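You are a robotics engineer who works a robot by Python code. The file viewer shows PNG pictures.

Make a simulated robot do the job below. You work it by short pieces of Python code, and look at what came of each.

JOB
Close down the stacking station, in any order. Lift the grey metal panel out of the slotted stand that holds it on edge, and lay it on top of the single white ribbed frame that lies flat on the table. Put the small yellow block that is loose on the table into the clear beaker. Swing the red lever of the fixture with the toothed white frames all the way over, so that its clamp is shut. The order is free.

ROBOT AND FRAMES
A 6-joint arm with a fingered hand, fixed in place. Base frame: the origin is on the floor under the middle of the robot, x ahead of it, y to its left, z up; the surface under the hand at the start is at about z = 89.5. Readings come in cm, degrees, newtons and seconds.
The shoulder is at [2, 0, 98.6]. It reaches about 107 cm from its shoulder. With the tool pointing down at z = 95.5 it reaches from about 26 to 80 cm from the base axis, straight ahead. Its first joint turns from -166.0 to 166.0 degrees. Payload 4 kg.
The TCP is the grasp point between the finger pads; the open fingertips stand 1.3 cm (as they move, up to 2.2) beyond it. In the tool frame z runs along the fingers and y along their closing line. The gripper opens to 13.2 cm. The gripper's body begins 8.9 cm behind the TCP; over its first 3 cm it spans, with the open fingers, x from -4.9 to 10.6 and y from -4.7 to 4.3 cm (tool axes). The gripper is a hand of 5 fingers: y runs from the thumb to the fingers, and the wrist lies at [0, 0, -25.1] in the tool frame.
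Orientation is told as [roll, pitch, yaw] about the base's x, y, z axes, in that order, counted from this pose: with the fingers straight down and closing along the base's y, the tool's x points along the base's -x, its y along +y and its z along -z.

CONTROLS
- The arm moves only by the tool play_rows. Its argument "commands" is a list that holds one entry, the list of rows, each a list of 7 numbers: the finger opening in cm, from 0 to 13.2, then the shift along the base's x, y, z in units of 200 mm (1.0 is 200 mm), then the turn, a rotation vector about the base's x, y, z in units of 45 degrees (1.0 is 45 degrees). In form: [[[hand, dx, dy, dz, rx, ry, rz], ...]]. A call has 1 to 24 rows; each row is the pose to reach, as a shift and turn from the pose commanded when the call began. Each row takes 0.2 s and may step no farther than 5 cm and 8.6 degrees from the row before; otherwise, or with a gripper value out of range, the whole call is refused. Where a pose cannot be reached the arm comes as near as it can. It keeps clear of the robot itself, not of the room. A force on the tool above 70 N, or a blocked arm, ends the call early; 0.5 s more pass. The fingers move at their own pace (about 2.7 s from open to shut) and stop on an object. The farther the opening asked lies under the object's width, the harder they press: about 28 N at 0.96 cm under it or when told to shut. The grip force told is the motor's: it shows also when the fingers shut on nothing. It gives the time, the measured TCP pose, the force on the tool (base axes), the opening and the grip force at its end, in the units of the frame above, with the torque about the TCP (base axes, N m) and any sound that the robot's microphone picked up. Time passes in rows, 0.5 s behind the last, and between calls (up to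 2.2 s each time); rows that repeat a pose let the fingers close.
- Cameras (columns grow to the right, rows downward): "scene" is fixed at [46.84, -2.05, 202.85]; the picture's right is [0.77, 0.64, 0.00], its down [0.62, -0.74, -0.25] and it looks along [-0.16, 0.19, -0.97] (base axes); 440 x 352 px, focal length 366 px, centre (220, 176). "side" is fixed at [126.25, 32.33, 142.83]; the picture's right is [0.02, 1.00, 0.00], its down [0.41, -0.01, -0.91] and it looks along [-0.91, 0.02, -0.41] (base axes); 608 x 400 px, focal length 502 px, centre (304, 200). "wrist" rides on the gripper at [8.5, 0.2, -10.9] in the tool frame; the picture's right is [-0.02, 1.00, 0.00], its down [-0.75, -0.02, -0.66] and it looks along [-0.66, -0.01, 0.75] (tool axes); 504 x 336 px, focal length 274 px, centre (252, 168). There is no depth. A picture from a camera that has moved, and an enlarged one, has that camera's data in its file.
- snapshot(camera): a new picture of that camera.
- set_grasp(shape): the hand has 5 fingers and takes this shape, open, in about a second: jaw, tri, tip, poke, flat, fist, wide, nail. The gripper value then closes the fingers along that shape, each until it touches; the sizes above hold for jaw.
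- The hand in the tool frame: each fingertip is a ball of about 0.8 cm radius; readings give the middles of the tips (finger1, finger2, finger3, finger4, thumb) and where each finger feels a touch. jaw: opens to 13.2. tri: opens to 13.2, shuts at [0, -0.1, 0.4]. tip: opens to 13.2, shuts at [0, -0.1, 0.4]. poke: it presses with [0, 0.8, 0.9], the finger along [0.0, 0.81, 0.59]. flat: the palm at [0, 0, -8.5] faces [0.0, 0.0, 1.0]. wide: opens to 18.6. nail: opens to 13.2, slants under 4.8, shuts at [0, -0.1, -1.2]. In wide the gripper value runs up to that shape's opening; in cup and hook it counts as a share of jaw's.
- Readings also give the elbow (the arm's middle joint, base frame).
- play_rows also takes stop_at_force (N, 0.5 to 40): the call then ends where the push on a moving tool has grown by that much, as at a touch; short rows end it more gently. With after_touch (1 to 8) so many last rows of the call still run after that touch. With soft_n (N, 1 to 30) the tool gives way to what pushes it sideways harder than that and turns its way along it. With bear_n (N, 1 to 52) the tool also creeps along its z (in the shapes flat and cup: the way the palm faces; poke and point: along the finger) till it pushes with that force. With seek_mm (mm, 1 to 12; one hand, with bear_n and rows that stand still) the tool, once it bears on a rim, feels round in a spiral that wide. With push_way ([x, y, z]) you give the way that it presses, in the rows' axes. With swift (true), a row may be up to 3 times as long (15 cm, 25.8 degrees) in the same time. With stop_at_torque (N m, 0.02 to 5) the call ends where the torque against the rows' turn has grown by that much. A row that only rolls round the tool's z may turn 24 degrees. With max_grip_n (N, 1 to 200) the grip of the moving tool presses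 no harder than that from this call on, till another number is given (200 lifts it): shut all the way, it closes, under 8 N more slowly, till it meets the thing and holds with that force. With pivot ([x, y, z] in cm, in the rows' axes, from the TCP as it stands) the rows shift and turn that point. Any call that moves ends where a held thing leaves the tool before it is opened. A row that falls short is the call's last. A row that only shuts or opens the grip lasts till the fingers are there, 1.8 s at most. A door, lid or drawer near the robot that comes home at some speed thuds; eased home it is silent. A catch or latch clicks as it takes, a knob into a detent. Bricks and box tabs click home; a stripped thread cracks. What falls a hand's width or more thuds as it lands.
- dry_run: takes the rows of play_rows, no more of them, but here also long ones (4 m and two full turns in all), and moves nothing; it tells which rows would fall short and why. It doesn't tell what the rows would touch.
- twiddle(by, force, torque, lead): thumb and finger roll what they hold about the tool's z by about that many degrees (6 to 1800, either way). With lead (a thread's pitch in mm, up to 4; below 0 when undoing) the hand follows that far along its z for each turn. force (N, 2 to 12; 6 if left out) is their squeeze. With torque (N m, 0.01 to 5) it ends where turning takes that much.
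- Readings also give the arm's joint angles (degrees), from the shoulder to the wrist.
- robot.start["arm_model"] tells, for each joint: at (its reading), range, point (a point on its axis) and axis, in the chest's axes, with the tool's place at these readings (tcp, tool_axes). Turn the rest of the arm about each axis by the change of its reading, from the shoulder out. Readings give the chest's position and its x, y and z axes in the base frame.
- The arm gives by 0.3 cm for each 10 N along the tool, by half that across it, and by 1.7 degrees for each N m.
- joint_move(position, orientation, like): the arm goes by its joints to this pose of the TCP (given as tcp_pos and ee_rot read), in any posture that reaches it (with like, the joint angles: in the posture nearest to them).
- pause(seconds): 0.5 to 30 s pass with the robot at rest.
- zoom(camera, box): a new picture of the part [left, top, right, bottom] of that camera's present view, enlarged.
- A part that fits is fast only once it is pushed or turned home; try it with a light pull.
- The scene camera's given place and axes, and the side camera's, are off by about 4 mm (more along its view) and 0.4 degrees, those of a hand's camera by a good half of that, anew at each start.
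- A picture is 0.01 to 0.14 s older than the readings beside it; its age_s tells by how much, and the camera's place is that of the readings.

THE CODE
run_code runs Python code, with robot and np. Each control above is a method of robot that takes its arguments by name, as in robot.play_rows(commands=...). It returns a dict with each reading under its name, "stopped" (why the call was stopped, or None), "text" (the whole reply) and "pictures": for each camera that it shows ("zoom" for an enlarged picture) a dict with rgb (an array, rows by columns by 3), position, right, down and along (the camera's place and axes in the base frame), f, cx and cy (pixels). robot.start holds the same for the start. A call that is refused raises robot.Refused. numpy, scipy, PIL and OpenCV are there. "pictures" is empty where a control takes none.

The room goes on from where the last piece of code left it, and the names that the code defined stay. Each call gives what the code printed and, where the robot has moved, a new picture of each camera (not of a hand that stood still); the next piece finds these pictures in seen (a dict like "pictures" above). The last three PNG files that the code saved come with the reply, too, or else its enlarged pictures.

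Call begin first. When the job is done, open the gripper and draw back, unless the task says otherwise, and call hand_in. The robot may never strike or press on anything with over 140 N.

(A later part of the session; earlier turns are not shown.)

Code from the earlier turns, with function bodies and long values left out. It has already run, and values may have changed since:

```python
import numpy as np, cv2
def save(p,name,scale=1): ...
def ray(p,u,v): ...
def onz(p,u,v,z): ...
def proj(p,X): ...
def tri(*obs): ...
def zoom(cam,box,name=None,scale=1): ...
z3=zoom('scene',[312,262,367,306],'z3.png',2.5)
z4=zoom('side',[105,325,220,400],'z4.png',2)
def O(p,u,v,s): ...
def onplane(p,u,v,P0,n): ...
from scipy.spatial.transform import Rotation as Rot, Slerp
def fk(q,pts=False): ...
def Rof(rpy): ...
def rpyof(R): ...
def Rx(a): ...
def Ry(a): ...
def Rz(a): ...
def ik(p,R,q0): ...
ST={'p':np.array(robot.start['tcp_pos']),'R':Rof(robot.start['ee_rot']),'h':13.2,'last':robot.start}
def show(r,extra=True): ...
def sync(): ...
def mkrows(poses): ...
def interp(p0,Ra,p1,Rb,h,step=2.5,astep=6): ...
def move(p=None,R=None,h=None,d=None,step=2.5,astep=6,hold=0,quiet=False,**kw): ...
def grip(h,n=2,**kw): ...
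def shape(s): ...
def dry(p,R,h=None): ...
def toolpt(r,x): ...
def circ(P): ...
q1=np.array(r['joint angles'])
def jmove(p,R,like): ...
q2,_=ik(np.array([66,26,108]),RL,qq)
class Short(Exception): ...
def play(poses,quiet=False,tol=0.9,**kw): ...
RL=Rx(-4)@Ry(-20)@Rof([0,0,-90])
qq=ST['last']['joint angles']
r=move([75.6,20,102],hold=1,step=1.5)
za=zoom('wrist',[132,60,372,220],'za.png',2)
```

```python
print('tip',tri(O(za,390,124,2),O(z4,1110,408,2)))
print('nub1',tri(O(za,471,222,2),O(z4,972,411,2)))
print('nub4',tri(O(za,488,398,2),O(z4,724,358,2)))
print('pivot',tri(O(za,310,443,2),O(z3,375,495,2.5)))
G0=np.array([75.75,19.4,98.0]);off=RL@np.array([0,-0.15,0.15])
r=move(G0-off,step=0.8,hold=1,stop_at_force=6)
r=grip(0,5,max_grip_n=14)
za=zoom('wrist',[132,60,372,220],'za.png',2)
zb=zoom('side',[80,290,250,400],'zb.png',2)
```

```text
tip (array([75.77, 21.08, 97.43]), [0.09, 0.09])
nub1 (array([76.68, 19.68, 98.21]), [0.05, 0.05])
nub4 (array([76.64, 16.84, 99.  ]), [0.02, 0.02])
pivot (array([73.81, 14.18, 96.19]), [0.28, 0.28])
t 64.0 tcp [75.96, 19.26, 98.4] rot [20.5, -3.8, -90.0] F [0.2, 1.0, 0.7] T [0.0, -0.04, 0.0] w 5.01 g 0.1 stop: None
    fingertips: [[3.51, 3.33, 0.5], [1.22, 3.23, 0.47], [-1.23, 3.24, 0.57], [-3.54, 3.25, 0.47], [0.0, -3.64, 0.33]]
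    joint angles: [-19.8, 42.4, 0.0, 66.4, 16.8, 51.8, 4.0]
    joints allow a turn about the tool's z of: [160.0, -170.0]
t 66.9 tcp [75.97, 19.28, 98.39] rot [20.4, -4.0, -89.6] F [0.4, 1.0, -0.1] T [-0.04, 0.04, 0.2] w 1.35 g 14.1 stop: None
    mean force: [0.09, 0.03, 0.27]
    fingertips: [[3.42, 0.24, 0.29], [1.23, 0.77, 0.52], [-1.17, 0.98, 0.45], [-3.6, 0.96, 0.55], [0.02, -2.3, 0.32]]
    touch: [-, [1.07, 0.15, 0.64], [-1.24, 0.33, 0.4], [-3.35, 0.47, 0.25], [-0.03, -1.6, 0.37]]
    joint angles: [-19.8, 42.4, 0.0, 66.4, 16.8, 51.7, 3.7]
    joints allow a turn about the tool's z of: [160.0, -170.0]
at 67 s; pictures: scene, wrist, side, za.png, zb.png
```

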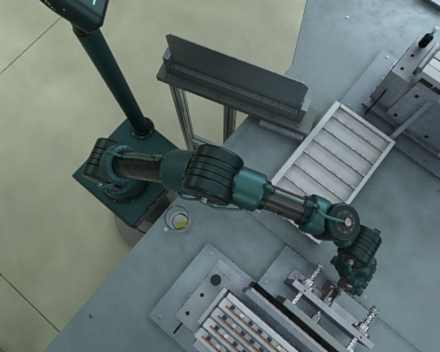

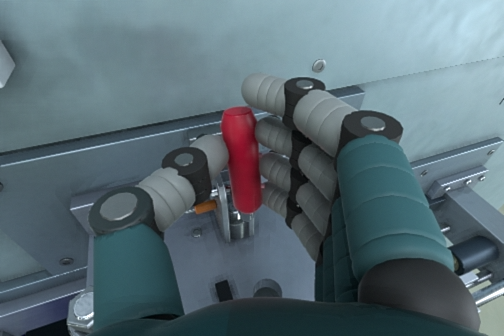

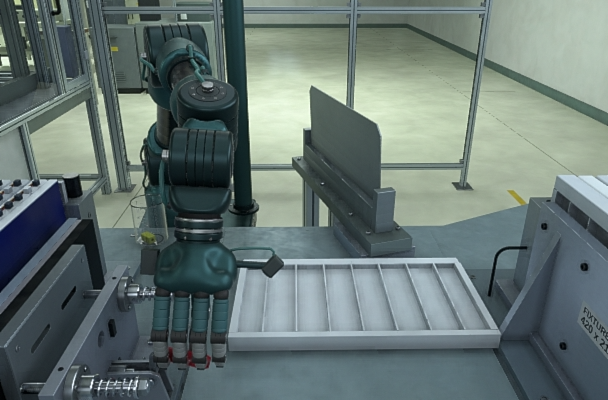

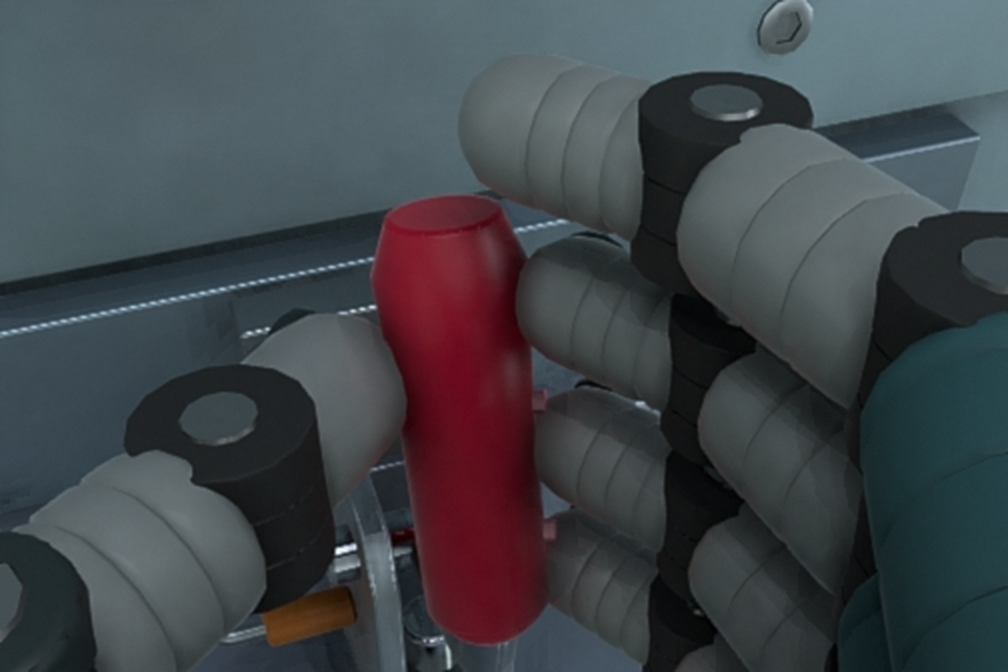

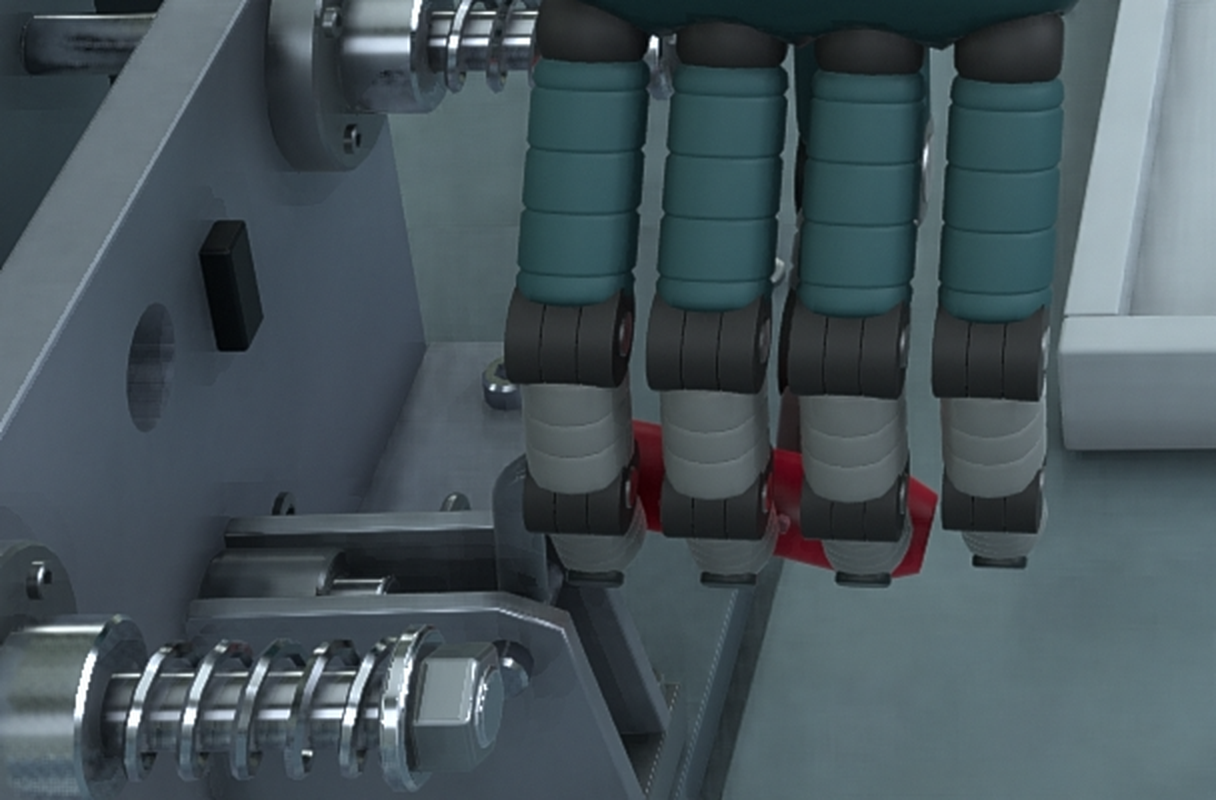

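```python
PIV=np.array([75.6,14.1,95.85])
Pc0=ST['p'].copy();Gp=np.array([75.5,19.25,97.85])
def levpose(th): return Pc0+(PIV+Rx(th)@(Gp-PIV))-Gp
r=play([(levpose(t),RL,0) for t in (3,6,9,12,12,12)],stop_at_force=15)
if not r['stopped']: r=play([(levpose(t),RL,0) for t in (15,18,21,25,25,25)],stop_at_force=15)
za=zoom('wrist',[132,60,372,220],'za.png',2)
zb=zoom('side',[80,290,250,400],'zb.png',2)
```

```text
t 68.3 tcp [76.04, 18.94, 99.06] rot [20.5, -3.7, -89.5] F [2.6, 2.7, -4.5] T [0.16, -0.02, 0.11] w 1.32 g 13.9 stop: None
    mean force: [2.98, 2.33, -3.78]
    fingertips: [[3.42, 0.24, 0.29], [1.25, 0.93, 0.48], [-1.18, 0.92, 0.64], [-3.6, 0.96, 0.55], [0.02, -2.3, 0.32]]
    touch: [-, [1.14, 0.26, 0.61], [-1.19, 0.24, 0.58], [-3.4, 0.27, 0.49], [0.04, -1.48, 0.39]]
    joint angles: [-19.3, 41.8, 0.0, 66.4, 16.2, 52.3, 3.8]
    joints allow a turn about the tool's z of: [170.0, -170.0]
t 69.9 tcp [75.85, 18.05, 100.22] rot [20.5, -3.7, -89.9] F [-3.2, 4.5, -0.2] T [0.02, 0.01, -0.01] w 1.23 g 13.7 stop: None
    mean force: [-2.62, 4.06, -0.11]
    fingertips: [[3.42, 0.24, 0.29], [1.25, 0.93, 0.48], [-1.14, 0.67, 0.5], [-3.52, 0.5, 0.53], [0.05, -2.2, 0.16]]
    touch: [-, [1.22, 0.29, 0.58], [-1.1, 0.04, 0.86], [-3.38, -0.08, 0.77], [0.05, -1.71, 0.63]]
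    joint angles: [-18.8, 41.2, 0.0, 65.7, 16.7, 53.6, 2.7]
    joints allow a turn about the tool's z of: [170.0, -170.0]
at 70 s; pictures: scene, wrist, side, za.png, zb.png
```

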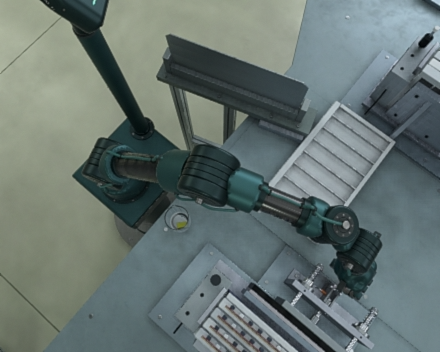

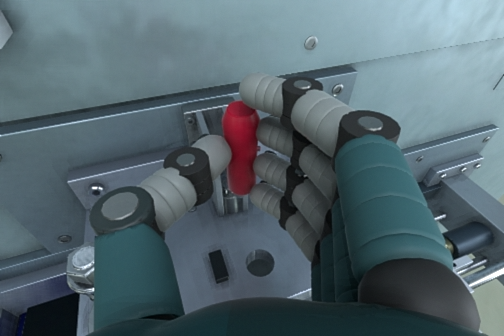

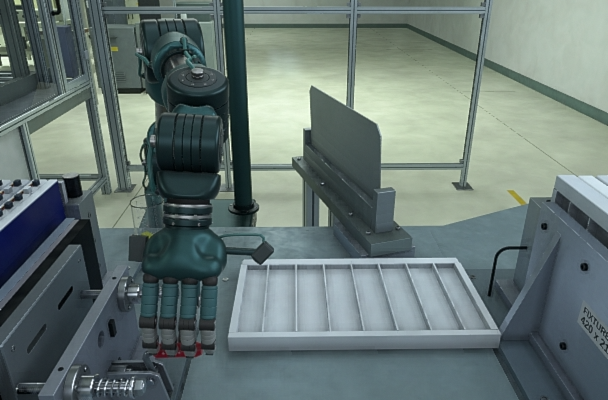

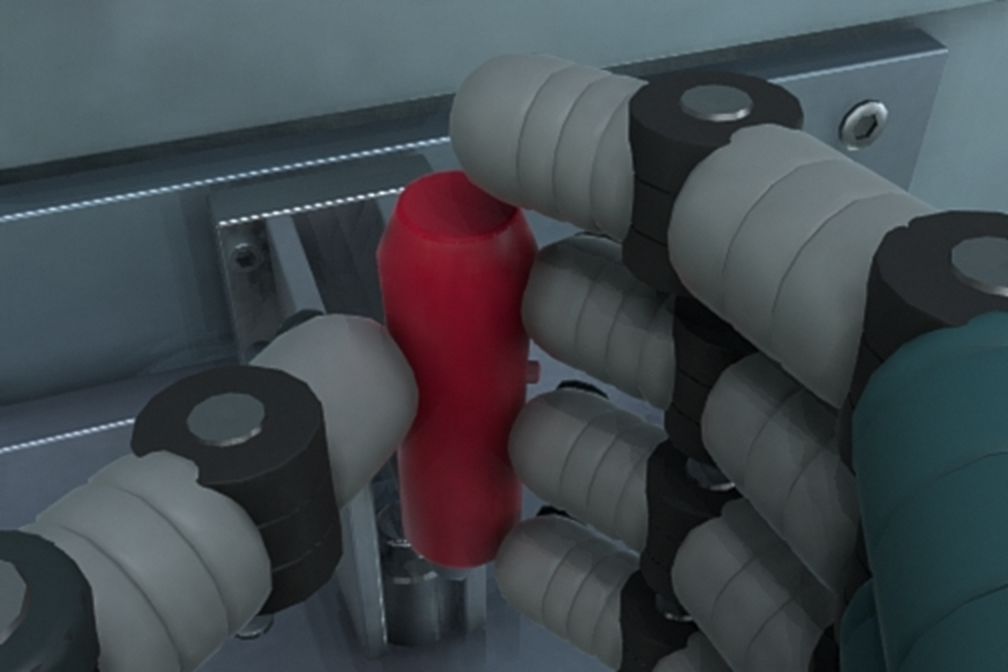

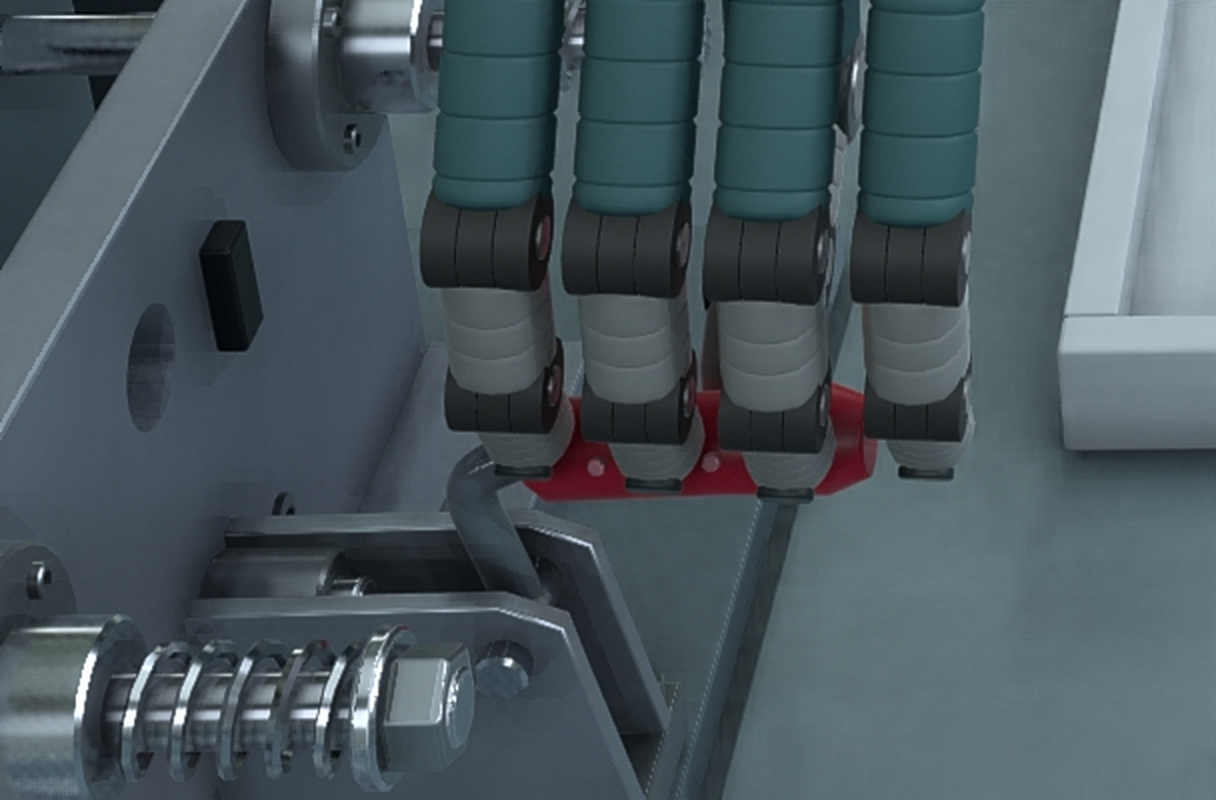

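```python
r=grip(3.6,5)
za=zoom('wrist',[132,60,372,220],'za.png',2)
zb=zoom('side',[80,290,250,400],'zb.png',2)
```

```text
t 72.5 tcp [75.85, 18.04, 100.23] rot [20.5, -4.0, -89.9] F [0.6, 0.2, 1.0] T [-0.01, -0.01, 0.01] w 3.62 g 0.1 stop: None
    mean force: [-0.36, 0.39, 0.22]
    fingertips: [[3.48, 2.65, 0.56], [1.17, 2.63, 0.52], [-1.15, 2.62, 0.48], [-3.49, 2.66, 0.5], [-0.03, -2.95, 0.28]]
    joint angles: [-18.9, 41.2, 0.0, 65.7, 17.0, 53.6, 2.6]
    joints allow a turn about the tool's z of: [170.0, -170.0]
at 73 s; pictures: scene, wrist, side, za.png, zb.png
```

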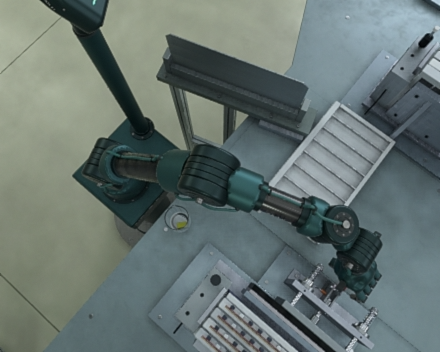

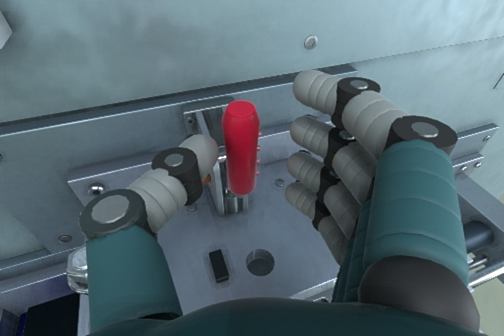

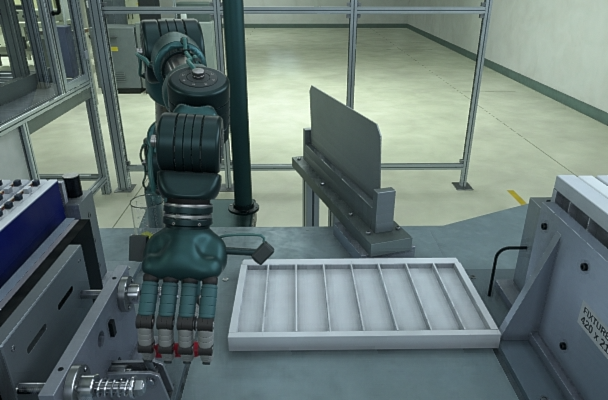

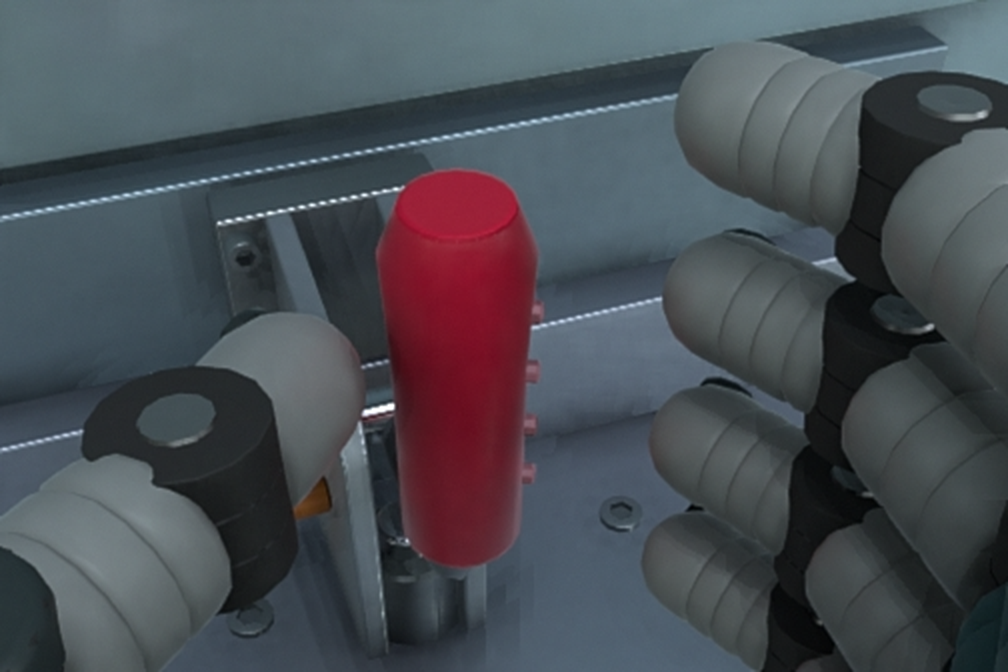

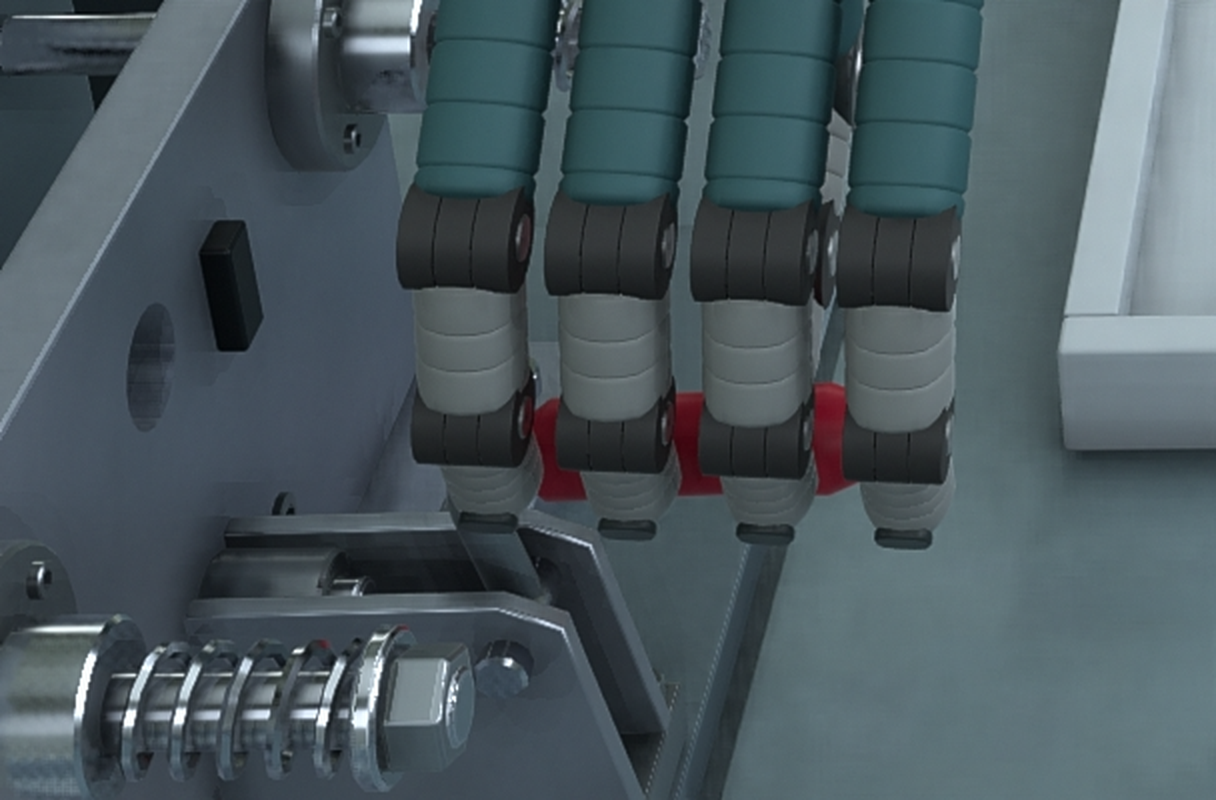

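```python
XL=75.68
def levang(p,u,v,s=2):
    X=onplane(p,u/s,v/s,[XL,0,0],np.array([1.,0,0]));d=X-PIV
    return X.round(2),round(float(np.hypot(d[1],d[2])),2),round(float(np.degrees(np.arctan2(d[2],d[1]))-np.degrees(np.arctan2(1.6,7.0))),1)
print(levang(za,456,205))
Gh=np.array([XL,19.4,97.9])   # point on handle axis at angle 0
def tcp_for(th,depth=-0.35,R=None):
    R=RL if R is None else R
    return PIV+Rx(th)@(Gh-PIV)-R@np.array([0,-0.3,depth])
print(tcp_for(18),ST['p'])
r=move(tcp_for(18),step=0.6,hold=1,stop_at_force=6)
r=grip(0,4,max_grip_n=12)
r=play([(tcp_for(t),RL,0) for t in (22,26,30,34,38,42,46,46,46)],stop_at_force=15)
za=zoom('wrist',[132,60,372,220],'za.png',2)
zb=zoom('side',[80,290,250,400],'zb.png',2)
```

```text
(array([75.68, 20.01, 99.22]), 6.8, 16.9)
[76.08161484 18.49132976 99.21172078] [ 75.83965087  18.08565974 100.18088821]
t 73.5 tcp [76.28, 18.43, 99.29] rot [20.5, -4.0, -89.9] F [-0.3, 0.1, -0.1] T [0.0, 0.01, 0.01] w 3.57 g 0.0 stop: None
    fingertips: [[3.48, 2.65, 0.56], [1.17, 2.63, 0.52], [-1.15, 2.62, 0.48], [-3.49, 2.66, 0.5], [-0.07, -2.77, 0.23]]
    joint angles: [-19.1, 41.9, 0.0, 65.8, 16.8, 52.7, 3.1]
    joints allow a turn about the tool's z of: [170.0, -170.0]
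t 75.7 tcp [76.15, 18.44, 99.2] rot [20.6, -4.0, -89.7] F [1.4, 0.2, -0.6] T [-0.03, -0.02, 0.09] w 1.38 g 12.1 stop: None
    mean force: [0.38, 0.14, 0.23]
    fingertips: [[3.47, 0.32, 0.25], [1.23, 0.93, 0.5], [-1.18, 0.81, 0.61], [-3.53, 0.87, 0.52], [0.01, -2.27, 0.18]]
    touch: [-, [1.14, 0.42, 0.14], [-1.12, 0.44, 0.37], [-3.43, 0.24, 0.4], [0.02, -1.43, 0.23]]
    joint angles: [-19.1, 41.9, 0.0, 65.8, 16.8, 52.6, 3.0]
    joints allow a turn about the tool's z of: [170.0, -170.0]
t 77.7 tcp [76.18, 16.34, 100.86] rot [20.4, -3.9, -89.9] F [-4.1, 2.0, -5.4] T [0.11, 0.01, -0.02] w 1.27 g 12.1 stop: None
    mean force: [-4.51, 1.77, -4.11]
    fingertips: [[3.47, 0.32, 0.25], [1.16, 0.66, 0.48], [-1.18, 0.81, 0.61], [-3.5, 0.39, 0.23], [-0.04, -2.2, 0.18]]
    touch: [-, [1.03, 0.33, -0.03], [-1.02, 0.26, 0.5], -, [-0.25, -1.4, 0.2]]
    joint angles: [-17.2, 40.6, 0.0, 65.8, 16.0, 54.0, 1.9]
    joints allow a turn about the tool's z of: [170.0, -170.0]
at 78 s; pictures: scene, wrist, side, za.png, zb.png
```

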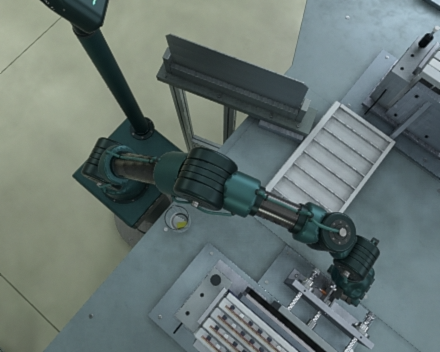

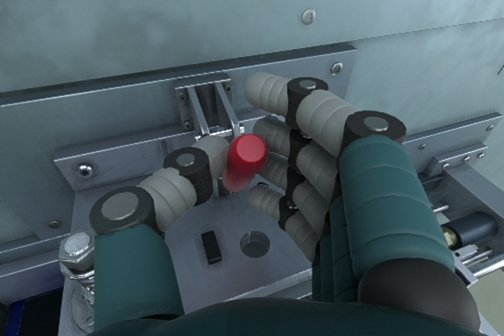

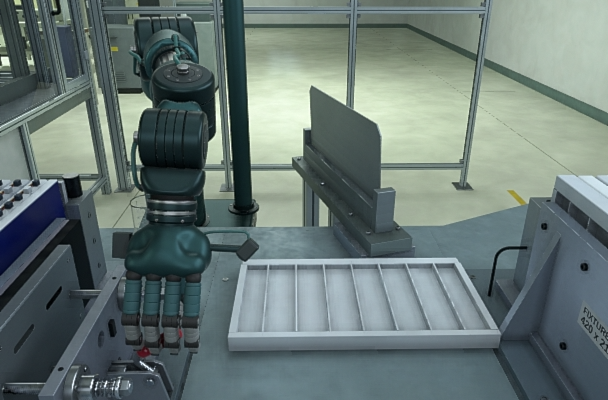

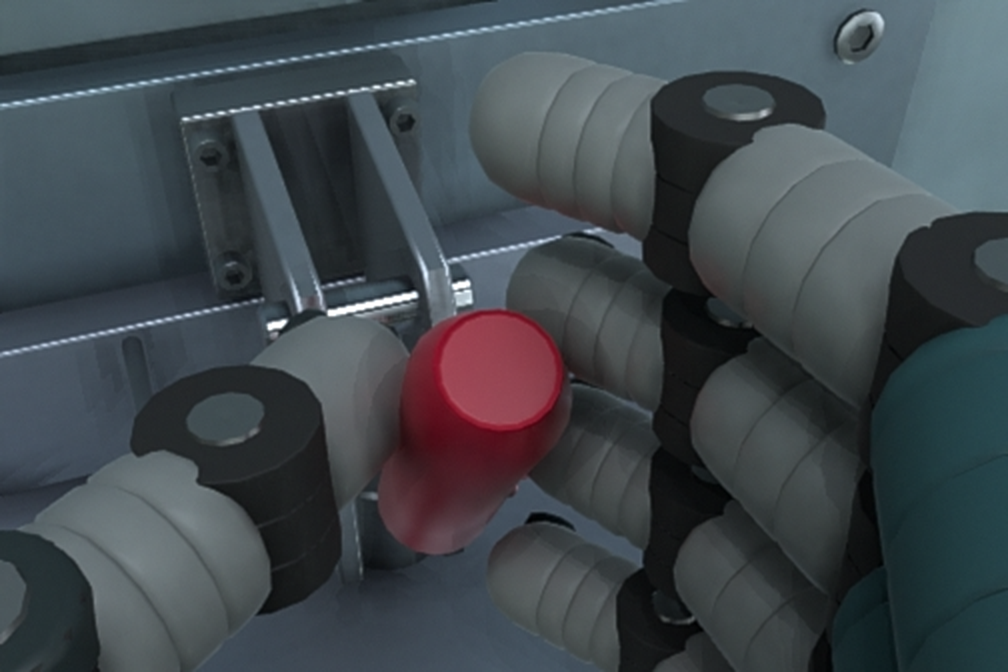

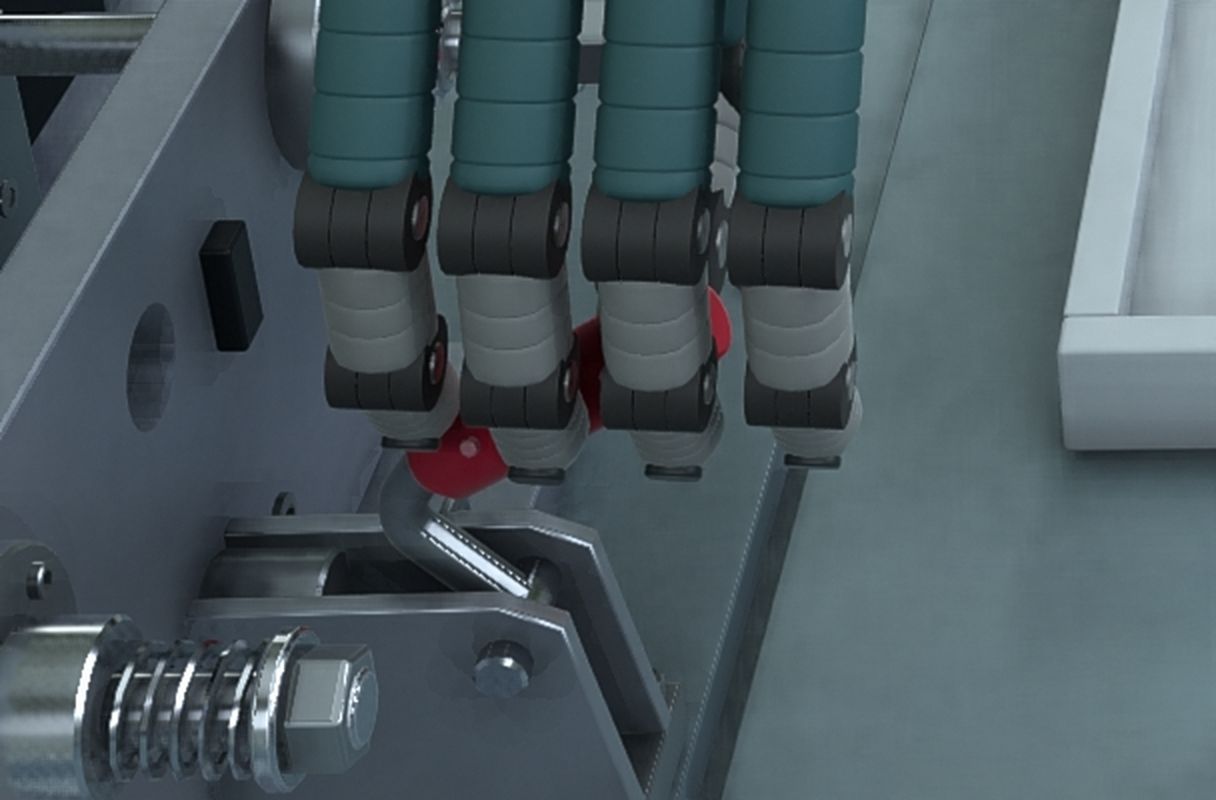

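```python
print(levang(za,499,369))
dx=np.array([-0.15,0,-0.1])
r=play([(tcp_for(t)+dx,RL,0) for t in (50,54,58,62,66,70,70,70)],stop_at_force=15)
za=zoom('wrist',[132,60,372,220],'za.png',2)
zb=zoom('side',[60,290,230,400],'zb.png',2)
```

```text
(array([ 75.68,  17.57, 102.09]), 7.14, 48.0)
t 79.5 tcp [75.89, 13.93, 101.4] rot [20.5, -3.6, -90.5] F [-6.1, 5.1, 4.4] T [0.18, 0.1, -0.34] w 1.16 g 12.1 stop: None
    mean force: [-5.3, 5.17, 3.94]
    fingertips: [[3.47, 0.32, 0.25], [1.19, 0.56, 0.52], [-1.2, 0.9, 0.7], [-3.5, 0.39, 0.23], [-0.01, -2.11, 0.21]]
    touch: [-, [0.67, 0.4, -0.07], [-0.89, 0.26, 0.63], -, [-0.24, -1.34, 0.26]]
    joint angles: [-15.2, 39.2, 0.0, 67.5, 14.8, 53.5, 1.7]
    joints allow a turn about the tool's z of: [170.0, -170.0]
at 80 s; pictures: scene, wrist, side, za.png, zb.png
```

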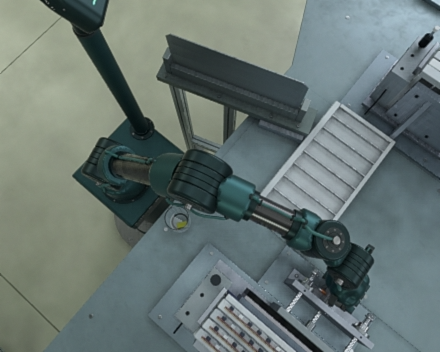

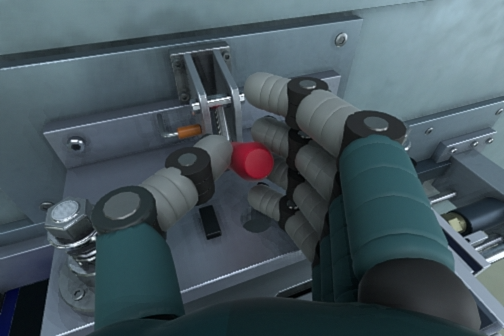

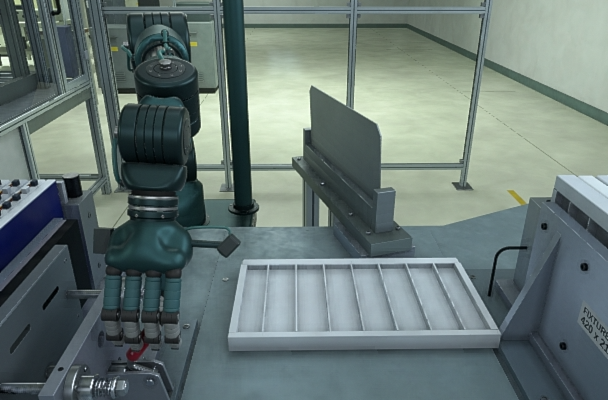

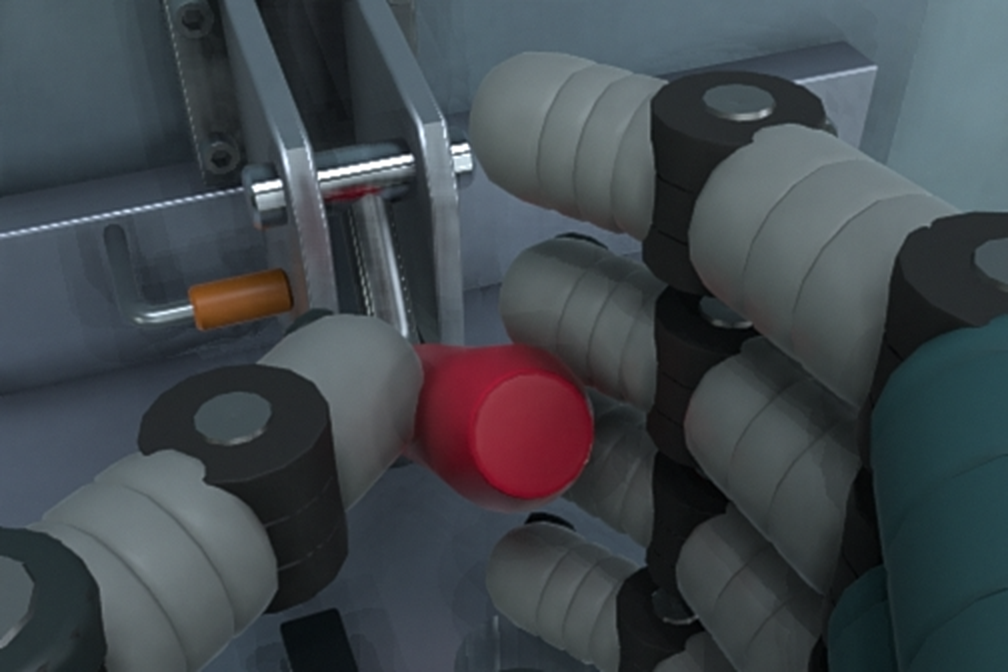

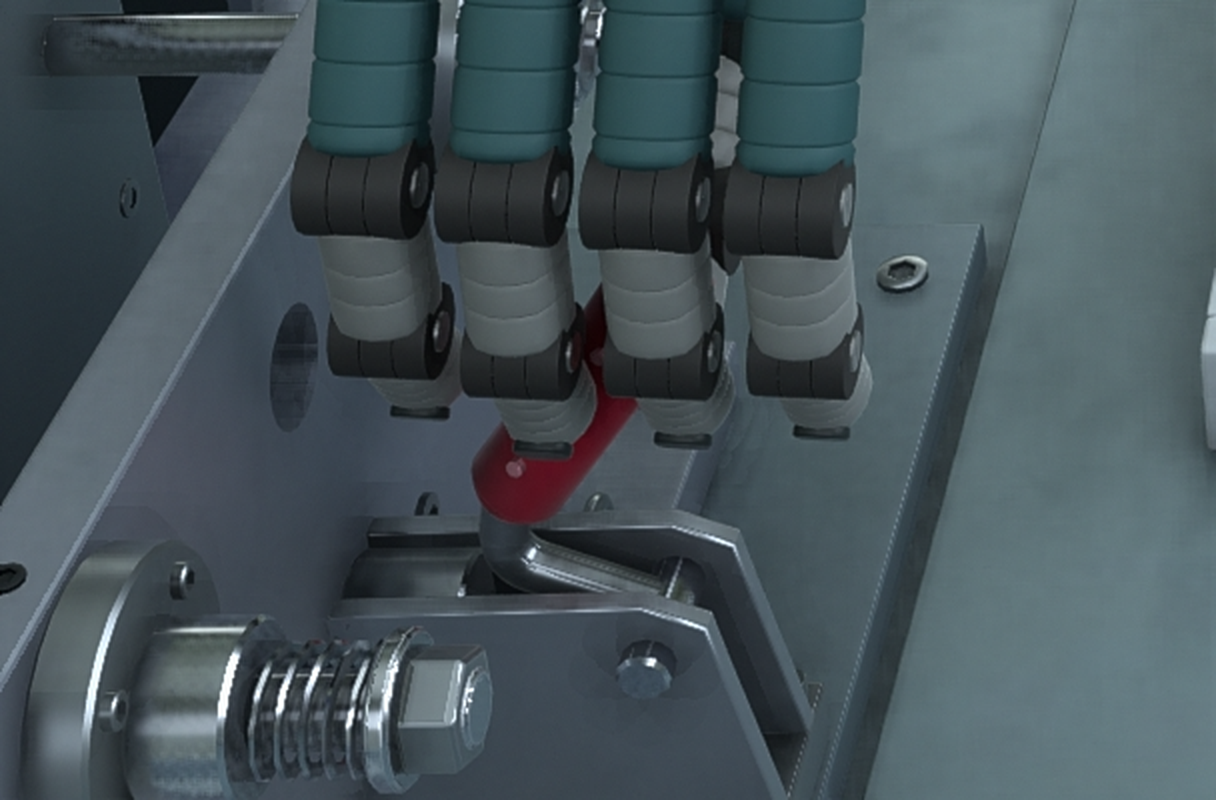

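```python
print(levang(za,531,436))
dx=np.array([-0.25,0,0.05])
r=play([(tcp_for(t)+dx,RL,0) for t in (72,74,76,78,79,79,79)],stop_at_force=12)
r=grip(3.6,4)
r=move(d=[0,6.5,0.5],step=1,hold=1,stop_at_force=6)
za=zoom('wrist',[132,100,372,260],'za.png',2)
zb=zoom('side',[30,270,230,400],'zb.png',2)
zc=zoom('scene',[215,235,360,351],'zc.png',2.5)
```

```text
(array([ 75.68,  14.68, 103.2 ]), 7.37, 72.6)
t 81.1 tcp [75.88, 13.5, 101.57] rot [20.1, -2.9, -90.9] F [-4.8, 7.7, 2.0] T [0.63, 0.02, -0.22] w 0.9 g 12.4 stop: stopped in row 5: the force on the tool changed by as much as was asked; the commanded pose now lies on the row's line, as far along as the tool got
    fingertips: [[3.49, 0.23, 0.28], [1.19, 0.56, 0.52], [-1.2, 0.9, 0.7], [-3.56, 0.17, 0.34], [-0.04, -2.14, 0.28]]
    touch: [-, [0.68, 0.42, -0.02], [-0.98, 0.41, 0.6], -, [-0.33, -1.43, 0.41]]
    joint angles: [-14.5, 38.9, 0.0, 67.7, 13.4, 53.8, 2.7]
    joints allow a turn about the tool's z of: [170.0, -170.0]
    stopped in row 5: the force on the tool changed by as much as was asked; the commanded pose now lies on the row's line, as far along as the tool got
t 83.5 tcp [75.88, 13.5, 101.57] rot [20.1, -2.9, -90.9] F [-1.2, -0.8, -0.1] T [-0.01, -0.01, 0.02] w 3.73 g 0.1 stop: None
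    mean force: [-0.75, 2.41, -0.12]
    fingertips: [[3.46, 2.62, 0.48], [1.27, 2.61, 0.52], [-1.2, 2.63, 0.52], [-3.49, 2.63, 0.47], [-0.06, -2.85, 0.37]]
    joint angles: [-14.4, 38.9, 0.0, 67.7, 13.4, 53.8, 2.7]
    joints allow a turn about the tool's z of: [170.0, -170.0]
t 86.5 tcp [75.99, 19.96, 101.88] rot [20.3, -3.9, -89.9] F [-0.4, -0.2, -0.5] T [0.02, -0.02, 0.02] w 3.69 g 0.1 stop: None
    fingertips: [[3.46, 2.62, 0.48], [1.27, 2.61, 0.52], [-1.2, 2.63, 0.52], [-3.49, 2.63, 0.47], [-0.06, -2.85, 0.37]]
    joint angles: [-20.7, 42.0, 0.0, 61.4, 19.6, 57.0, 1.5]
    joints allow a turn about the tool's z of: [170.0, -170.0]
at 87 s; pictures: scene, wrist, side, za.png, zb.png, zc.png
```

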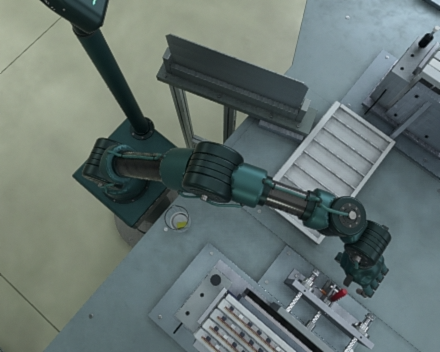

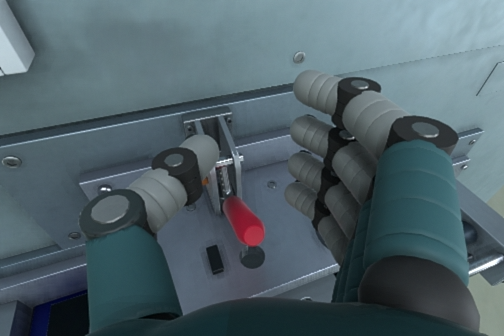

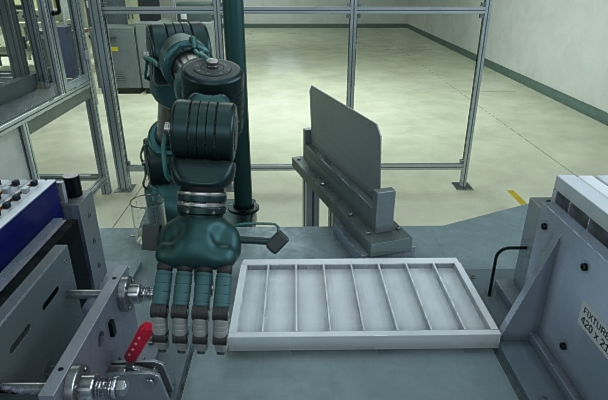

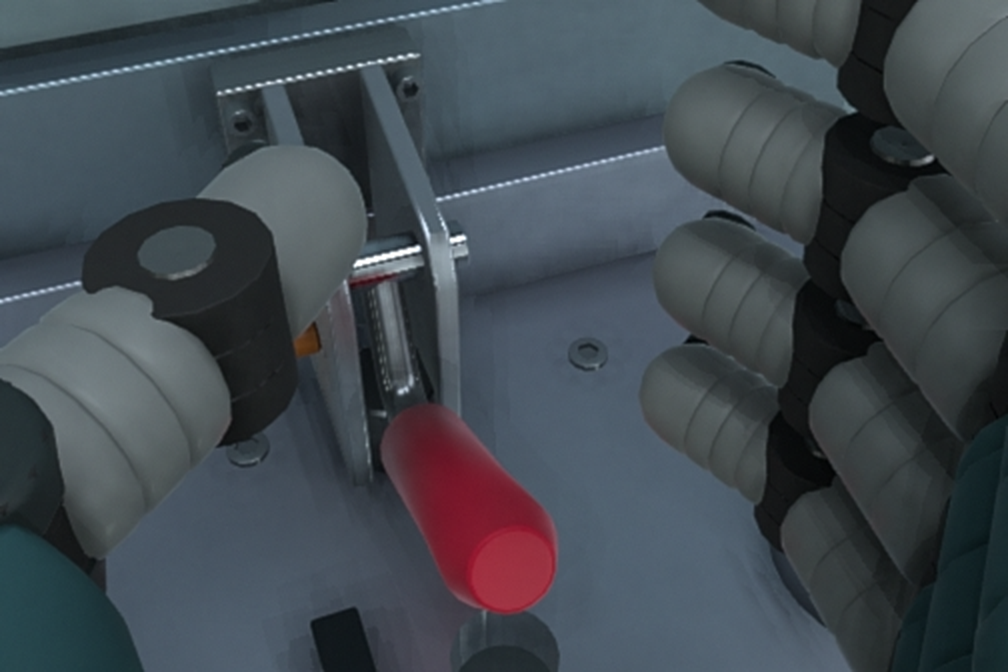

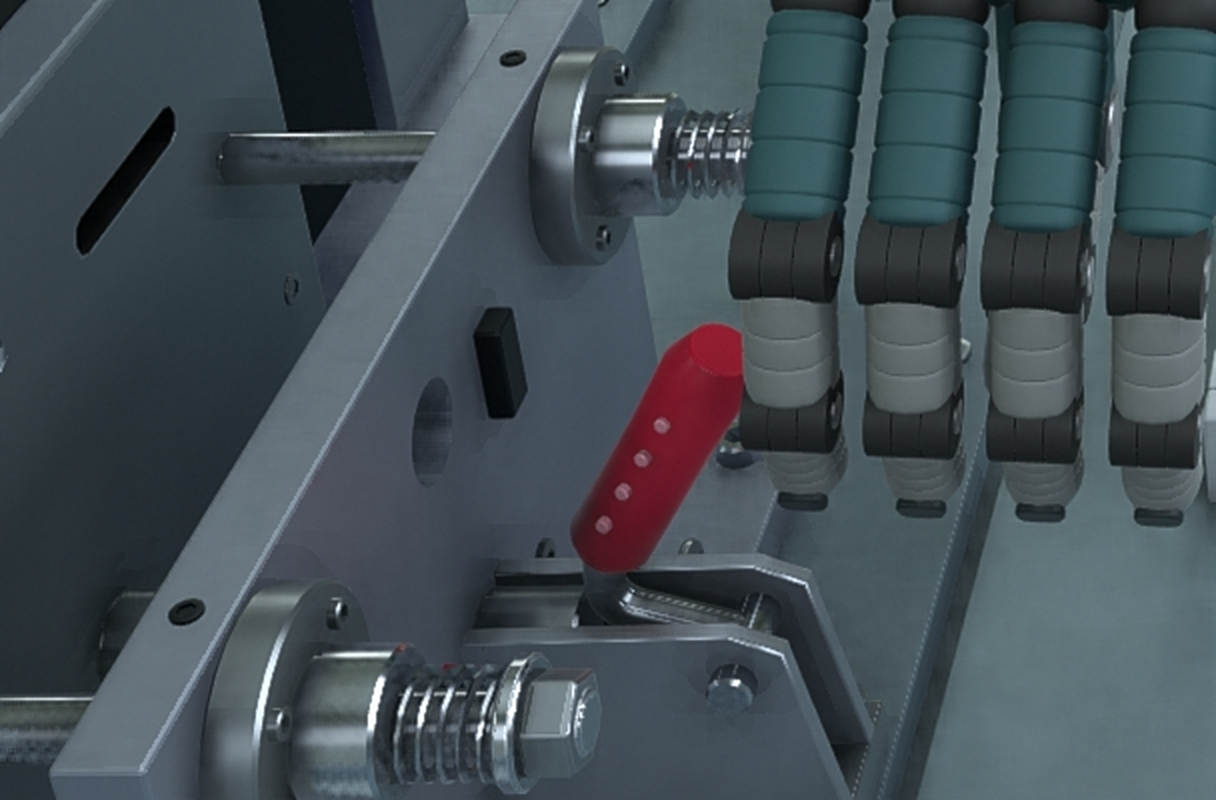

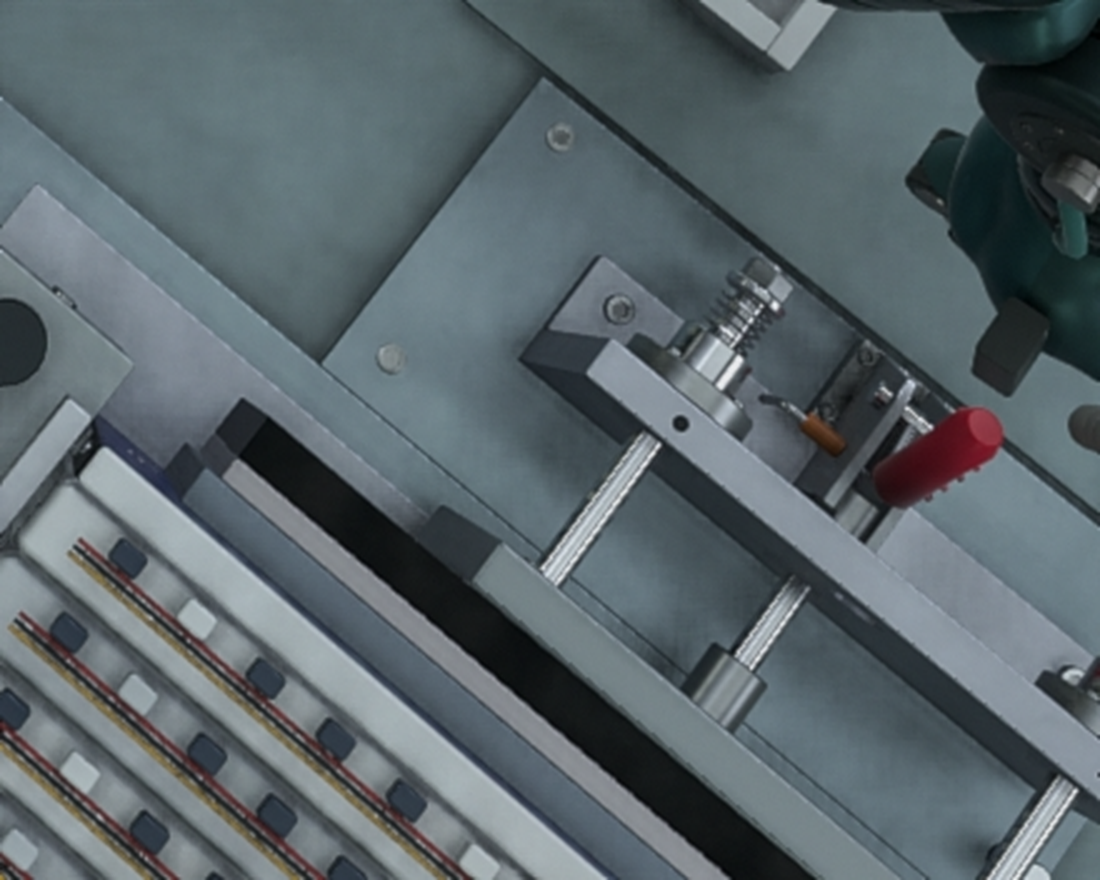

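```python
print(levang(za,512,568),levang(zb,717,350))
Tc=np.array([0,-3.05,0.1])
def push_for(th): return PIV+np.array([0.08,0,0])+Rx(th)@np.array([0,5.31,0.12])-RL@Tc
print(push_for(74),push_for(100))
p=push_for(74)
move([p[0],20,p[2]],quiet=True,step=1)
r=move(p+[0,1.2,0],step=1,hold=1,stop_at_force=5)
za=zoom('wrist',[92,90,332,250],'za.png',2)
r=play([(push_for(t),RL,3.6) for t in np.arange(66,90,2)],stop_at_force=10)
zb=zoom('wrist',[92,90,332,250],'zb.png',2)
zc=zoom('side',[30,270,230,400],'zc.png',2)
```

```text
(array([ 75.68,  14.04, 103.07]), 7.22, 77.6) (array([ 75.68,  13.95, 103.26]), 7.41, 78.3)
[ 78.51186048  15.52760518 102.12173679] [ 78.51186048  13.13907347 102.19285209]
t 89.1 tcp [78.58, 16.6, 101.91] rot [20.4, -3.8, -89.8] F [-0.8, 0.6, 0.2] T [0.0, -0.02, -0.03] w 3.69 g 0.1 stop: None
    fingertips: [[3.46, 2.62, 0.48], [1.27, 2.61, 0.52], [-1.2, 2.63, 0.52], [-3.49, 2.63, 0.47], [-0.06, -2.85, 0.37]]
    joint angles: [-17.3, 44.5, 0.0, 56.4, 18.7, 59.2, -1.3]
    joints allow a turn about the tool's z of: [170.0, -170.0]
t 90.9 tcp [78.52, 15.75, 101.9] rot [20.4, -4.7, -89.3] F [-0.3, 2.7, -1.2] T [0.16, -0.02, -0.06] w 3.69 g 0.1 stop: stopped in row 6: the force on the tool changed by as much as was asked; the commanded pose now lies on the row's line, as far along as the tool got
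    fingertips: [[3.46, 2.62, 0.48], [1.27, 2.61, 0.52], [-1.2, 2.63, 0.52], [-3.49, 2.63, 0.47], [-0.06, -2.85, 0.37]]
    joint angles: [-16.7, 44.2, 0.0, 57.1, 19.1, 58.9, -2.9]
    joints allow a turn about the tool's z of: [170.0, -170.0]
    stopped in row 6: the force on the tool changed by as much as was asked; the commanded pose now lies on the row's line, as far along as the tool got
at 91 s; pictures: scene, wrist, side, za.png, zb.png, zc.png
```

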